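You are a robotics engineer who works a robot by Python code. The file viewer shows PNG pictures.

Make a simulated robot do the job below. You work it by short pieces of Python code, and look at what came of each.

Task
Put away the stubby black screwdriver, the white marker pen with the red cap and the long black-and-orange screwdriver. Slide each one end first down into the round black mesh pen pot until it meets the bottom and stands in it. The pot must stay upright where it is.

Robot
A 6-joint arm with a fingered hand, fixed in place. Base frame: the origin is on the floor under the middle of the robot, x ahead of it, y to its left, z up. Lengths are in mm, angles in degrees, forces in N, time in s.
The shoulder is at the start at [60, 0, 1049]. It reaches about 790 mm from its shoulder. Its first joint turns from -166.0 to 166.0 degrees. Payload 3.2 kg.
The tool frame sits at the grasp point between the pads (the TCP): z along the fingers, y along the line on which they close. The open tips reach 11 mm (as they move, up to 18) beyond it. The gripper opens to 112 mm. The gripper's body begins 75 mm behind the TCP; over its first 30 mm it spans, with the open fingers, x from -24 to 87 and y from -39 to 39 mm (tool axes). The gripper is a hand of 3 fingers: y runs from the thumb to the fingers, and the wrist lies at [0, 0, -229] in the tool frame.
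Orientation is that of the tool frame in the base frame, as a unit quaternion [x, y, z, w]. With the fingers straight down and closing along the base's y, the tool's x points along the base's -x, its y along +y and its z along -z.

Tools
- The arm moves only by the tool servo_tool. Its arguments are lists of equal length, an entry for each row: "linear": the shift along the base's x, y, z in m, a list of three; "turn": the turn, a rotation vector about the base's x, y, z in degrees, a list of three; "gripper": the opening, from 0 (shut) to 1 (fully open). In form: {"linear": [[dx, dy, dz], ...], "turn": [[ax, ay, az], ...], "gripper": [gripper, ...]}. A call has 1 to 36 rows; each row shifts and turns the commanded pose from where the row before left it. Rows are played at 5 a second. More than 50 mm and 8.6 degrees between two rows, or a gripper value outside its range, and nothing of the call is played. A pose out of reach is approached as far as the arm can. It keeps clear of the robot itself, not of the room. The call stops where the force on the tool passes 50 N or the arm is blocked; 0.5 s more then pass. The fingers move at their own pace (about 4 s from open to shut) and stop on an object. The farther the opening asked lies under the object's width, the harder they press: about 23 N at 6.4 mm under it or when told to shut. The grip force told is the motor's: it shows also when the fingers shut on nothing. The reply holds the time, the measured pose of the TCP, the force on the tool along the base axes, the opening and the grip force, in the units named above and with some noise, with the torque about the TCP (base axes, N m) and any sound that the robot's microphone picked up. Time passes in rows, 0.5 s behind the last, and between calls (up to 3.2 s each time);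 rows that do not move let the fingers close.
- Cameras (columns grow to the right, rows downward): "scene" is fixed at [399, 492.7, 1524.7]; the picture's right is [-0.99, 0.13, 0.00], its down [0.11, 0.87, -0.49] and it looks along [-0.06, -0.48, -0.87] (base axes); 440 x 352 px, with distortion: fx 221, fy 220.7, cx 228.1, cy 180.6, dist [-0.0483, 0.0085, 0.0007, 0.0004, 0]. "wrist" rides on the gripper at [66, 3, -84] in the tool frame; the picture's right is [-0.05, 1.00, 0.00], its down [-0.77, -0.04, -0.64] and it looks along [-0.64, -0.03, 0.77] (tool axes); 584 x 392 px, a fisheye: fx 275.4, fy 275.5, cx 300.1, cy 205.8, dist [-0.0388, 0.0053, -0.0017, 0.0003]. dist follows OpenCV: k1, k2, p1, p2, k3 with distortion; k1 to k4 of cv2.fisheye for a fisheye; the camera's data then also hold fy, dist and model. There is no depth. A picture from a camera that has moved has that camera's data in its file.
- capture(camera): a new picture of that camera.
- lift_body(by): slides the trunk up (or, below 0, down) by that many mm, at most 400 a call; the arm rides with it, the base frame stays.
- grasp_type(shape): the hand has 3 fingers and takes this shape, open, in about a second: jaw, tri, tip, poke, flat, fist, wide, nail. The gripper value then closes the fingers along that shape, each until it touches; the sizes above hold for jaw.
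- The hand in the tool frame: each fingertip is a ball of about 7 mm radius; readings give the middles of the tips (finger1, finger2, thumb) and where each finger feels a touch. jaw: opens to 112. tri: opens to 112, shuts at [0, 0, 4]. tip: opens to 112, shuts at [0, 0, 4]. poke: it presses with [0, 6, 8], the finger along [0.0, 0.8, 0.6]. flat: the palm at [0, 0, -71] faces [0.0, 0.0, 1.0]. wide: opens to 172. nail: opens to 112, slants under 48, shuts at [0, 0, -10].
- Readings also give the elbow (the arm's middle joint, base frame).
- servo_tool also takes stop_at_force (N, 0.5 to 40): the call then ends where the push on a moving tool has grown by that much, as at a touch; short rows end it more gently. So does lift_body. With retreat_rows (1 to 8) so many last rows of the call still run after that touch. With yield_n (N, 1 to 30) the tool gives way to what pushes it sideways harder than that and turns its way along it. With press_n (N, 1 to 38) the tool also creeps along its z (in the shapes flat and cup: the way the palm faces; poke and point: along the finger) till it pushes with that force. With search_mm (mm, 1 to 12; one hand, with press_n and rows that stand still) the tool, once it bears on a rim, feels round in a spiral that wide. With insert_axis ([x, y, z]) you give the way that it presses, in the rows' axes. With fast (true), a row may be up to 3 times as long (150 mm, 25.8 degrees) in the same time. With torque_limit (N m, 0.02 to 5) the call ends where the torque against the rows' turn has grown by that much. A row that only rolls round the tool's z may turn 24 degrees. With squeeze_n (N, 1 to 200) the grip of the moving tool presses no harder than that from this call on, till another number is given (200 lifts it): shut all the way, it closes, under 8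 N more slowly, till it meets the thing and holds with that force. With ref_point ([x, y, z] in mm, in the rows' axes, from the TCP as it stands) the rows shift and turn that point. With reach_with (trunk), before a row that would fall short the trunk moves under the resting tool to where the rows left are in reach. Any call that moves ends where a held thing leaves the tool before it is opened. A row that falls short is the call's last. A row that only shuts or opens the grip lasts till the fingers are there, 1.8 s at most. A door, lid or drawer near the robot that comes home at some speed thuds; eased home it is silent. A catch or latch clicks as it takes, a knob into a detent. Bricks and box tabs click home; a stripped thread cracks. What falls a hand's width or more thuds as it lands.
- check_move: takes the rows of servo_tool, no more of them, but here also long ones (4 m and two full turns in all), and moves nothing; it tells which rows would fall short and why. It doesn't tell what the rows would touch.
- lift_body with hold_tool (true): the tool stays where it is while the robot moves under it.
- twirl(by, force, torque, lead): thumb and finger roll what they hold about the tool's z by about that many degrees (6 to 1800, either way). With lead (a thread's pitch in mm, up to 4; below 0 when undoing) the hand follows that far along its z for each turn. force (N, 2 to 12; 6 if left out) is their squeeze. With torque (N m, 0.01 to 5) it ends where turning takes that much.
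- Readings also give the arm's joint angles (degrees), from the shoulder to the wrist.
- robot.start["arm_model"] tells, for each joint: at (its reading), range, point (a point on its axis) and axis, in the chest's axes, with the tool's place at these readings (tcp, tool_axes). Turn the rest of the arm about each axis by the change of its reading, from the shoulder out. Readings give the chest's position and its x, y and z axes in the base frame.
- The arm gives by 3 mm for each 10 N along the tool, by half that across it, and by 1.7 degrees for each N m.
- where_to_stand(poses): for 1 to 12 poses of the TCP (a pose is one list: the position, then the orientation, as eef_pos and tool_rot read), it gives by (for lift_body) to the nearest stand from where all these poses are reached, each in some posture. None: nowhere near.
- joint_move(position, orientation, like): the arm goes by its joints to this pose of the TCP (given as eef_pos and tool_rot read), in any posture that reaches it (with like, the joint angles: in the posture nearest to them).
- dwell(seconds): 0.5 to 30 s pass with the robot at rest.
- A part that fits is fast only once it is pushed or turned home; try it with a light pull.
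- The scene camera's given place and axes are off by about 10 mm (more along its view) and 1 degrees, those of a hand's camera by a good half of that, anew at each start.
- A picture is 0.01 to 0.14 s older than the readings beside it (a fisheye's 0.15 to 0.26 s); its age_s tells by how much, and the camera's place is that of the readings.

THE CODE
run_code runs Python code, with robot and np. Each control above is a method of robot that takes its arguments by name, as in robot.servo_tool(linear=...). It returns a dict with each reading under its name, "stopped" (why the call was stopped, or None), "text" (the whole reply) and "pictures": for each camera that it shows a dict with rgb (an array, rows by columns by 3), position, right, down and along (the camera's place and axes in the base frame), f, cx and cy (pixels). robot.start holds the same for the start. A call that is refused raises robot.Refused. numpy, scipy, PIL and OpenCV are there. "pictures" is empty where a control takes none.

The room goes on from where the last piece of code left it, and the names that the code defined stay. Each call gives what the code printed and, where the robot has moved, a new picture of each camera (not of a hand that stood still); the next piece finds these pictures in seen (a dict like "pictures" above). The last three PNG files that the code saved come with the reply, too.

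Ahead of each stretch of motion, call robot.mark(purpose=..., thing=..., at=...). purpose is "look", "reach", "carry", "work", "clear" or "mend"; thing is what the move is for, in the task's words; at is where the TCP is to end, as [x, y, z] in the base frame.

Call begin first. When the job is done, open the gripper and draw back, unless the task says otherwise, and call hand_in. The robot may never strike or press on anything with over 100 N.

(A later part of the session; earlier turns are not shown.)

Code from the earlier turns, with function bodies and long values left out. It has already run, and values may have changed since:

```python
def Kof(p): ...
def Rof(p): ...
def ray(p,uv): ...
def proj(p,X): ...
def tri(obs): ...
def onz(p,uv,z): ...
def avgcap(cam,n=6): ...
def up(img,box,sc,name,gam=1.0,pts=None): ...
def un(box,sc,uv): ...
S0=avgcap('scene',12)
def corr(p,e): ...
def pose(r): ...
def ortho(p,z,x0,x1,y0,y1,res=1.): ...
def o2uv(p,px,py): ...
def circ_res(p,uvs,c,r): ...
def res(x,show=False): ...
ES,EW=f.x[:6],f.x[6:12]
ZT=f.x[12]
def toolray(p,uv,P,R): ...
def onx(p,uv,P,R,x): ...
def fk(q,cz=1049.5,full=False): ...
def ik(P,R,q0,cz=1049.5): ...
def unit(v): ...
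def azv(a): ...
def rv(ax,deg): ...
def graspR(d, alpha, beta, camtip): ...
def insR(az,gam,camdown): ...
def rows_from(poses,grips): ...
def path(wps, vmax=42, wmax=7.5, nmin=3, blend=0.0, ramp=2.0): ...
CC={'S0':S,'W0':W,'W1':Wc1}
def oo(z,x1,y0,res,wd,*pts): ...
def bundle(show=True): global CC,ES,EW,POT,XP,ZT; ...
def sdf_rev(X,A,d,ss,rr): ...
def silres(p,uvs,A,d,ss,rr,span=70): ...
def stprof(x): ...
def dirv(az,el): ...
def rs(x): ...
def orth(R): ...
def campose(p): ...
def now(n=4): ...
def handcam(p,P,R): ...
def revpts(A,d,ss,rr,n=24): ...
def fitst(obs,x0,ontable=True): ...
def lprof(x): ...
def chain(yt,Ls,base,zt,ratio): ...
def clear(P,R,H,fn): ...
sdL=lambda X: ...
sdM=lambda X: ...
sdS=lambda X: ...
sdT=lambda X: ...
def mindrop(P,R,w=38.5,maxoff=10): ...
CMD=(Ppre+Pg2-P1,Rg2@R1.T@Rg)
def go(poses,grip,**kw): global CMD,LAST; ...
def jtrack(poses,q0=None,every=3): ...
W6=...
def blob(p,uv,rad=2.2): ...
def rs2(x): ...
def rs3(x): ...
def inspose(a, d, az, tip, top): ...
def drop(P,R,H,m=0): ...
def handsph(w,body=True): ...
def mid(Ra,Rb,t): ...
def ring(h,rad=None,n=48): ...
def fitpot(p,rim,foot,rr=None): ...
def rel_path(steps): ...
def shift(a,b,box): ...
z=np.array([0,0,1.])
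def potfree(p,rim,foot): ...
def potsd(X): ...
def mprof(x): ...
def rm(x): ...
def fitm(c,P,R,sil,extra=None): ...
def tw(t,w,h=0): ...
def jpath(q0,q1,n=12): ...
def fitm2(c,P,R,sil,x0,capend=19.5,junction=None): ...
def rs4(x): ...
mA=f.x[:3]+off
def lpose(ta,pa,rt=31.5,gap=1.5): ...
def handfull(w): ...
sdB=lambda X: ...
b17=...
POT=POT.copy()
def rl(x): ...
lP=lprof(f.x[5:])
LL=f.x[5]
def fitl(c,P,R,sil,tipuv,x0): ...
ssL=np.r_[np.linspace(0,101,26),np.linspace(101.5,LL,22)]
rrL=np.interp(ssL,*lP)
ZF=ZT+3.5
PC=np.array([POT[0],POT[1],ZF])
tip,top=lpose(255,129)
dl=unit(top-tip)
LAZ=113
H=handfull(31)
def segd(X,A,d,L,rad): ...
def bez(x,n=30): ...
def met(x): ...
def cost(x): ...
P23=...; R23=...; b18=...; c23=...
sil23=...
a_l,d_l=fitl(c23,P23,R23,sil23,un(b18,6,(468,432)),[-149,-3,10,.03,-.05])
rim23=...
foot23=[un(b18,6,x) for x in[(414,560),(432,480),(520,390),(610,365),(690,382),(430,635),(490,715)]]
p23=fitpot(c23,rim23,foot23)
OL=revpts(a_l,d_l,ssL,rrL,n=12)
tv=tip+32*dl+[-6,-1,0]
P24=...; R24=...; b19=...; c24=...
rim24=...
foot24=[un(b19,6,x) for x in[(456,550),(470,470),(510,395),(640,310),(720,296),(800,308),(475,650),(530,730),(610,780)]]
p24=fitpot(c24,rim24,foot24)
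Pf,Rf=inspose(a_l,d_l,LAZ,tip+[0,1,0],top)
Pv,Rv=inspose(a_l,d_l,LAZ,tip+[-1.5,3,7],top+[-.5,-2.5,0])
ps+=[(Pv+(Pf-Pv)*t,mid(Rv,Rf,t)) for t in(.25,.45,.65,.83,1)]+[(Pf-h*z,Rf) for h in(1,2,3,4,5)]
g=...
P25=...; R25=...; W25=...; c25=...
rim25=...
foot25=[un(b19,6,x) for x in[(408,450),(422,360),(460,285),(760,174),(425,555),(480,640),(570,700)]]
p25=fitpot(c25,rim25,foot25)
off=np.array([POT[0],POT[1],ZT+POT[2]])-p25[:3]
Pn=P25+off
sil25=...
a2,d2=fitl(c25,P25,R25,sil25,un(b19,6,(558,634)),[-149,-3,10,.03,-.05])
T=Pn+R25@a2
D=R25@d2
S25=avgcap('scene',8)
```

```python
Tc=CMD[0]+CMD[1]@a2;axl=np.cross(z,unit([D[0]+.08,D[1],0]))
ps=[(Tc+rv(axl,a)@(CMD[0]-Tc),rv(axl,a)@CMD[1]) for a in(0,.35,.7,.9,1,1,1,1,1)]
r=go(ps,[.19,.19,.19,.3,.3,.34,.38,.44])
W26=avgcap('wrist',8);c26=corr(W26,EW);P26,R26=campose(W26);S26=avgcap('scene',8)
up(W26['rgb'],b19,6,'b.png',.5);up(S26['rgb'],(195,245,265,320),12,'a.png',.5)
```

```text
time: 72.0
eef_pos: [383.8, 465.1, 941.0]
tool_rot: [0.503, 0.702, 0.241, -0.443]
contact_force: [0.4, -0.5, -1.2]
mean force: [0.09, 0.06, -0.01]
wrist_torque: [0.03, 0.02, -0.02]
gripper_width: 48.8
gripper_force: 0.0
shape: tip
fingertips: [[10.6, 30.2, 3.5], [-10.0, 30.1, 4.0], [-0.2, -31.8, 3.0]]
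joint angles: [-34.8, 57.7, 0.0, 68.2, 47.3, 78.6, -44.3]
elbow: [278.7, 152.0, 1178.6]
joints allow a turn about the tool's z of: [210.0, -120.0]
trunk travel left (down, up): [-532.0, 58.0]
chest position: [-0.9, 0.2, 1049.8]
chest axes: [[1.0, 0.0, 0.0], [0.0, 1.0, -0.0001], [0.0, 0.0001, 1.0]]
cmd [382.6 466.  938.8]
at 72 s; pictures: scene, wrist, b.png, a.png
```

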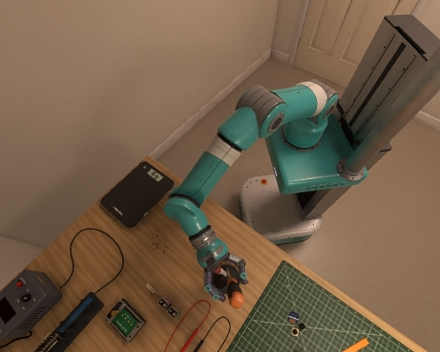

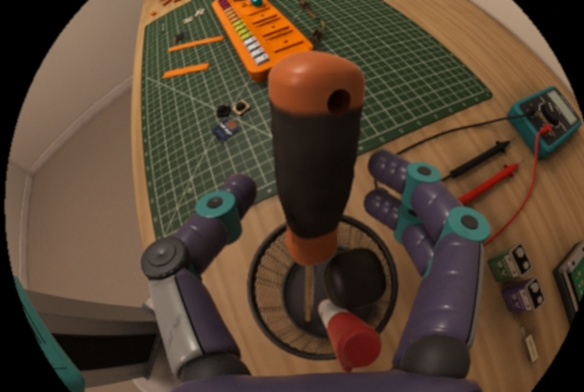

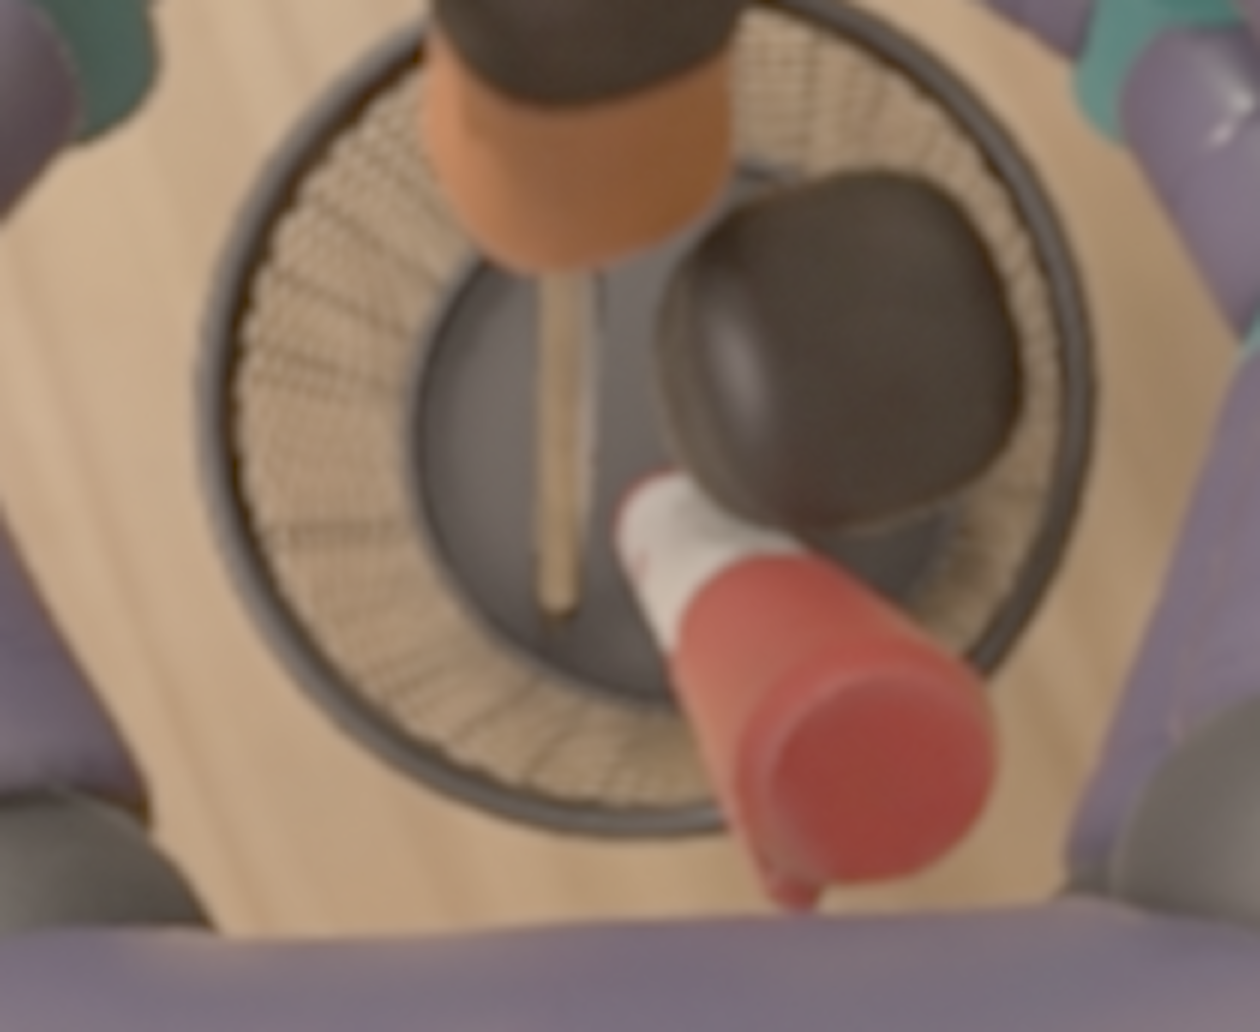

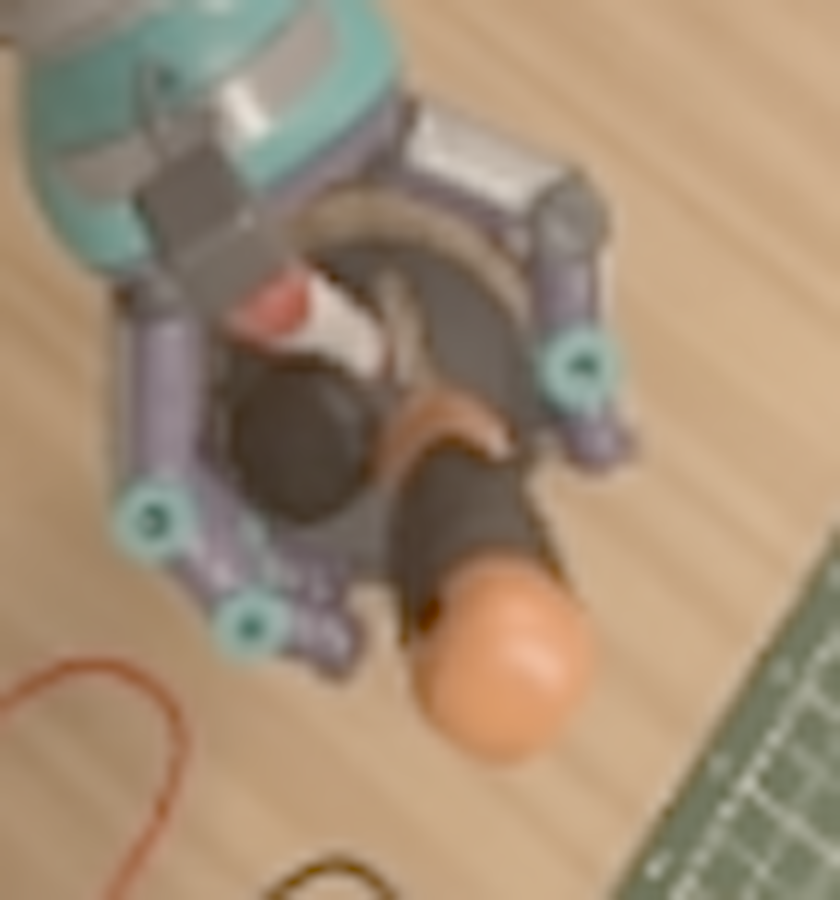

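```python
mt=onz(c26,un(b19,6,(878,775)),p25[2]+41)+off;print(mt-PC);md=unit(mt-mA)
lA2=T;ld2=rv(axl,2.2)@D;sdL2=lambda X:sdf_rev(X,lA2,ld2,*lP)
zt=CMD[1][:,2];back=-unit([zt[0],zt[1],0])
ps=path([CMD,(CMD[0]-32*zt+14*z,CMD[1]),(CMD[0]+80*back+62*z,CMD[1]),(CMD[0]+175*back+75*z,CMD[1])],vmax=20,blend=1.)
gr=np.interp(np.arange(len(ps)-1),[0,2,len(ps)-3],[.5,.6,1.])
g=np.array([[clear(P+Pn-[382.5,463.6,939.9],R,handfull(112*w),fn) for fn in(potsd,sdM,sdL2)] for (P,R),w in zip(ps,np.r_[.44,gr-.05].clip(0,.9))]);print(g.T)
chk=robot.check_move(**rows_from(ps,gr))['text'];print(chk)
if chk.startswith('every') and g.min()>4:
    robot.mark(purpose='clear',thing='long black-and-orange screwdriver',at=ps[-1][0].round(1).tolist())
    r=go(ps+[ps[-1]]*2,list(gr)+[1,1]);W27=avgcap('wrist',10);c27=corr(W27,EW);S27=avgcap('scene',10)
    uv=proj(c27,PC+[0,0,70])[0];b20=(int(uv[0])-70,max(0,int(uv[1])-95),int(uv[0])+70,int(uv[1])+75);print(b20)
    up(W27['rgb'],b20,7,'b.png',.5);up(np.hstack([S0['rgb'][245:320,195:260],S27['rgb'][245:320,195:260]]),(0,0,130,75),10,'a.png',.55)
```

```text
[ 27.3 -18.1 133.5]
[[ 23.6  26.8  37.2  50.5  61.7  72.4  83.4  93.2 103.3 115.7 129.8 140.7
  144.5]
 [ 15.6  18.2  24.4  27.5  30.   37.1  48.3  60.2  73.7  89.4 106.5 119.2
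  123.5]
 [  5.4   6.6  14.8  29.3  46.7  65.4  84.5 103.6 122.7 141.5 160.4 173.9
  178.4]]
every row is in reach
fingertips at the last pose, as now bent (base frame): [[486.0, 327.0, 1018.0], [488.0, 317.0, 1001.0], [429.0, 297.0, 1016.0]]
time: 74.9
eef_pos: [460.6, 306.7, 1014.9]
tool_rot: [0.503, 0.702, 0.241, -0.443]
contact_force: [-0.5, -0.1, -0.7]
mean force: [0.05, 0.1, -0.07]
wrist_torque: [0.0, 0.03, 0.01]
gripper_width: 111.7
gripper_force: 0.0
shape: tip
fingertips: [[10.2, 62.2, 4.6], [-9.6, 62.9, 4.4], [0.3, -63.2, 4.2]]
joint angles: [-14.7, 51.5, 0.0, 63.5, 25.6, 105.1, -53.0]
elbow: [303.2, 64.4, 1205.5]
joints allow a turn about the tool's z of: [220.0, -120.0]
trunk travel left (down, up): [-532.0, 58.0]
chest position: [-0.9, 0.2, 1049.8]
chest axes: [[1.0, 0.0, 0.0], [0.0, 1.0, -0.0001], [0.0, 0.0001, 1.0]]
cmd [ 458.9  308.5 1013.8]
(239, 30, 379, 200)
at 75 s; pictures: scene, wrist, b.png, a.png
```

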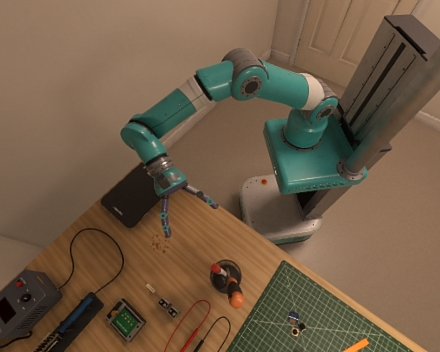

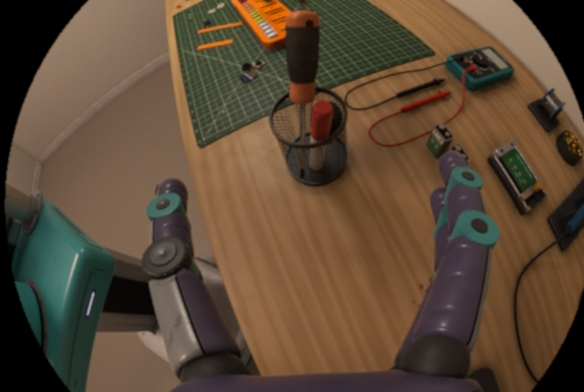

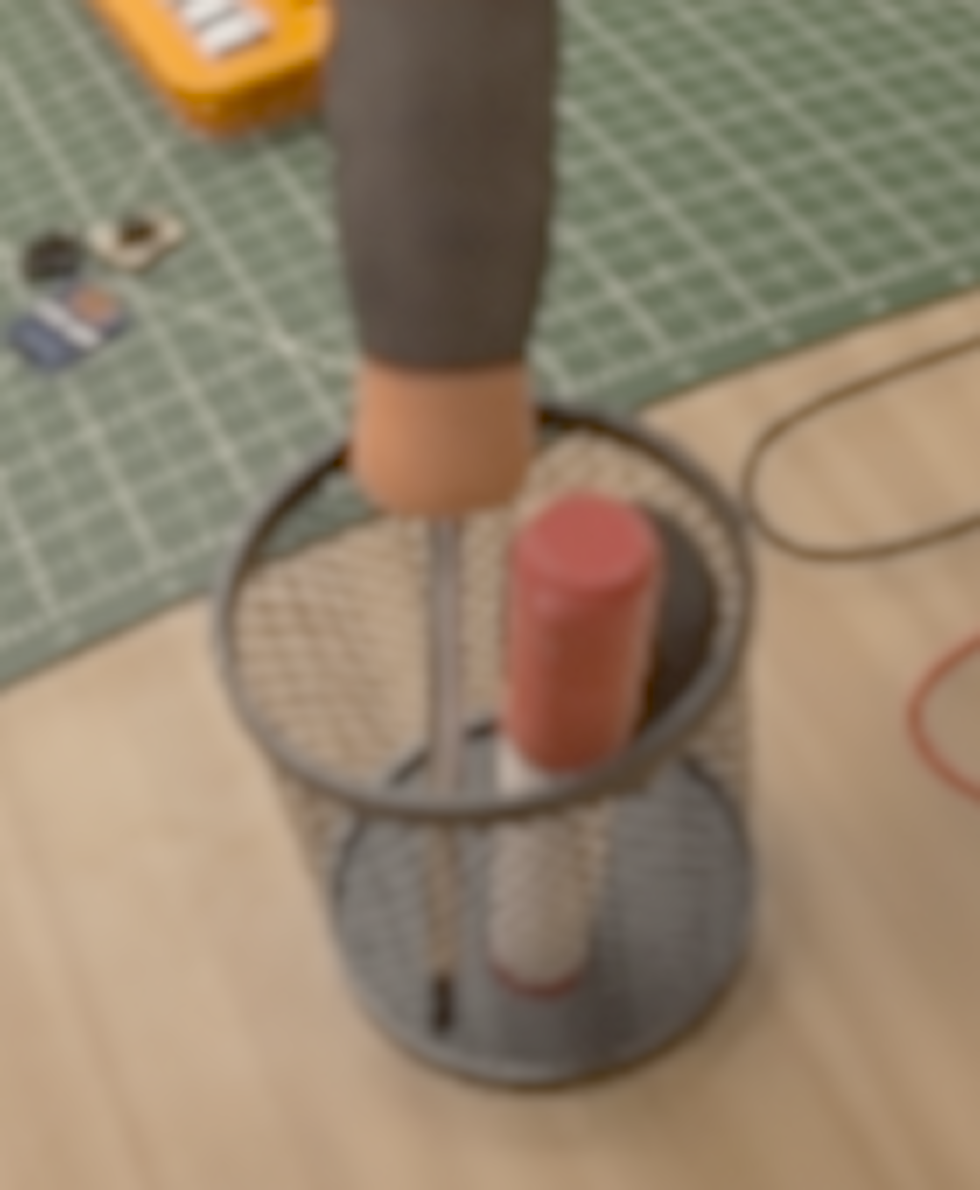

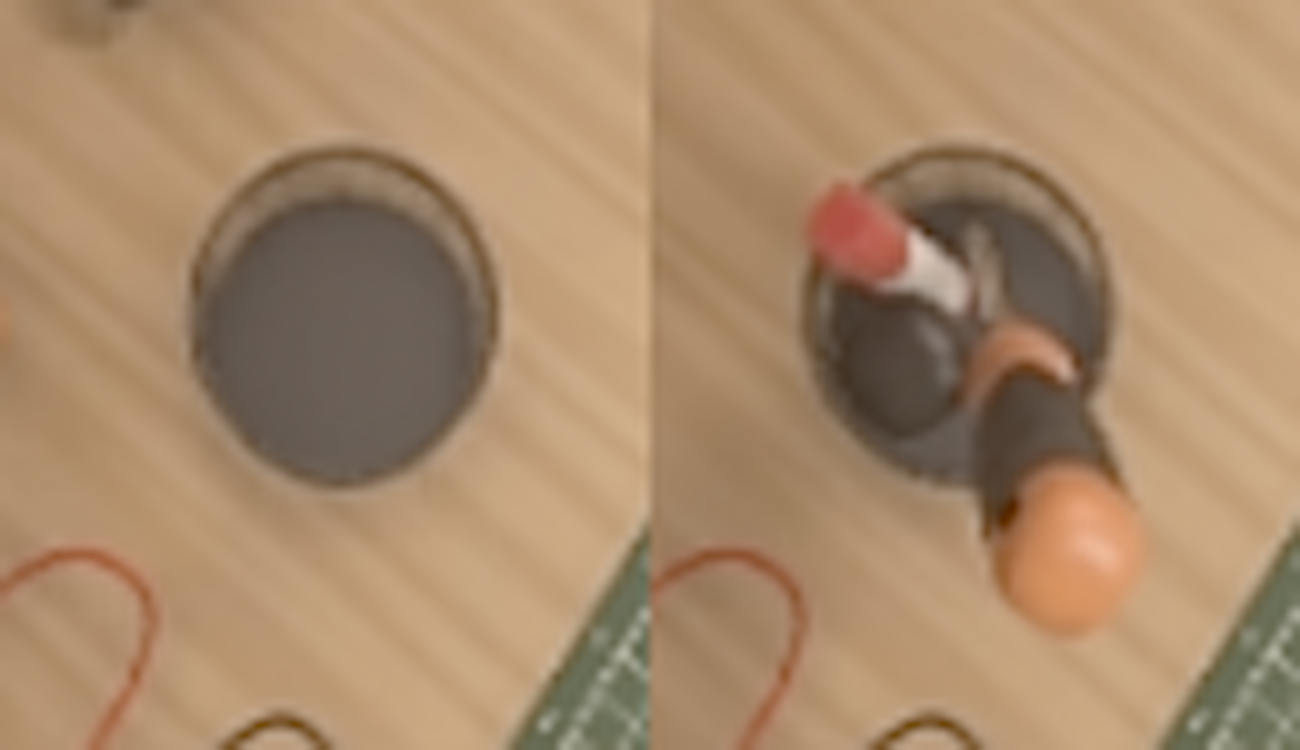

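```python
r=robot.dwell(seconds=2);W28=avgcap('wrist',10);S28=avgcap('scene',10);print(r['text'][:60],r.get('sound'))
print('drift px',shift(W27['rgb'],W28['rgb'],(280,10,325,100)),shift(W27['rgb'],W28['rgb'],(305,98,340,140)),shift(S27['rgb'],S28['rgb'],(205,255,250,312)))
rim27=[un(b20,7,x) for x in[(219,630),(245,545),(310,470),(570,410),(660,440),(725,505),(748,590),(722,680),(650,750),(560,795),(440,808),(330,780),(250,715)]]
foot27=[un(b20,7,x) for x in[(335,900),(360,990),(430,1055),(540,1080),(650,1050),(730,970),(753,870),(720,785),(400,765)]]
p27=fitpot(c27,rim27,foot27);print(potfree(c27,rim27,foot27))
rim26=[un(b19,6,x) for x in[(205,400),(222,280),(275,165),(365,60),(850,25),(945,88),(1025,185),(1075,300),(1085,430),(1058,555),(1005,660),(690,830),(600,832),(490,805),(380,748),(280,648),(222,520)]]
foot26=[un(b19,6,x) for x in[(408,440),(422,350),(460,275),(425,545),(480,630),(570,692),(660,710)]]
p26=fitpot(c26,rim26,foot26)
def relcam(c,p): q=dict(c);q['position']=c['position']-p[:3]+[0,0,POT[2]];return q
print('long tip',tri([(relcam(c26,p26),un(b19,6,(558,628))),(relcam(c27,p27),un(b20,7,(441,1035)))]))
print('marker top',tri([(relcam(c26,p26),un(b19,6,(878,775))),(relcam(c27,p27),un(b20,7,(588,540)))]))
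print('pot shift',onz(CC['S0'],un((195,245),10,(958-650,318)),ZT+95)-onz(CC['S0'],un((195,245),10,(344,317)),ZT+95))
a=S0['rgb'][140:];b=S28['rgb'][140:];d=np.abs(a-b*a.mean()/b.mean())*4
up(np.vstack([b,d]),(0,0,440,424),3,'a.png',.7)
```

```text
time: 76.9
eef_pos: [460.5, 306.9, 1014.9]
tool_rot: [0.503, None
drift px [-0.0, -0.3700000047683716] [0.009999999776482582, -0.49000000953674316] [0.0, -0.0]
[393.9 433.7 893.7 804.2] [ 0.3 -0.3 -0.1 -0.1  0.3 -0.1 -0.3  0.  -0.2  0.2  0.  -0.2 -0.2 -0.2
 -0.2  0.2  0.4  0.3 -0.2 -0.1  0.3  0.5]
[393.7 434.  893.3 394.2 433.1 805.4]
[396.  431.6 894.8 806.3] [-0.2  0.3  0.7  1.6 -1.3 -0.9 -0.6  0.2  0.3  0.7  1.5 -0.2 -0.1 -0.6
 -0.5 -0.2 -0.5 -0.5 -0.1  0.3  0.1  0.2  0.3 -0.4]
long tip (array([ -8. , -33.2,   1.6]), [0.7, 0.7])
marker top (array([ 27.3, -19.6, 137.4]), [0.1, 0.1])
pot shift [ 9.4 -1.   0. ]
at 77 s; pictures: scene, wrist, a.png
```

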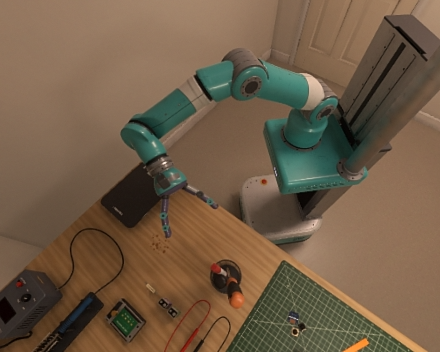

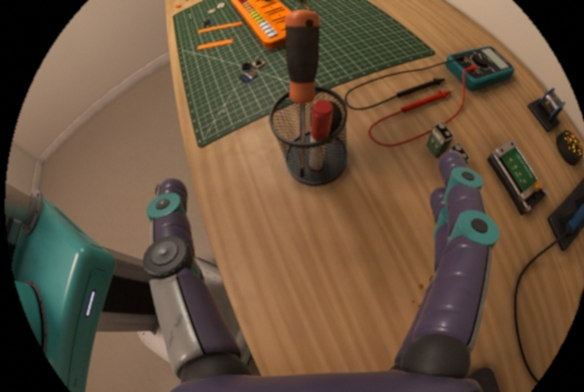

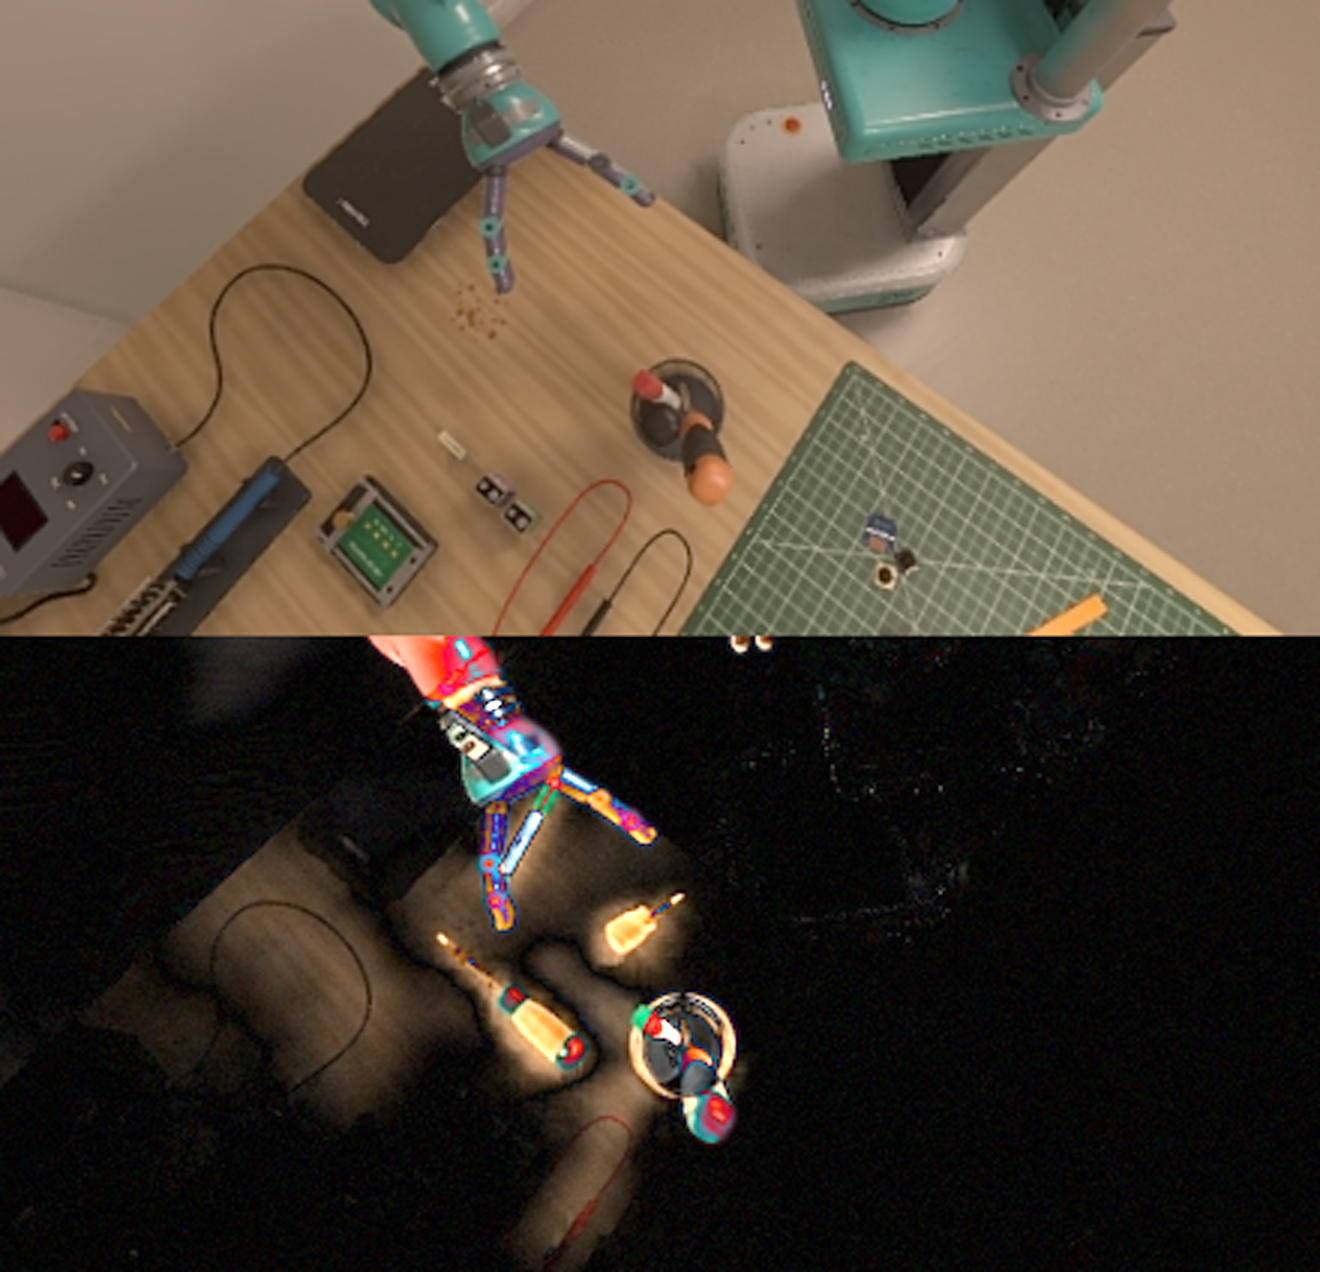

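Request:
hand_in()

```text
Handed in.
```

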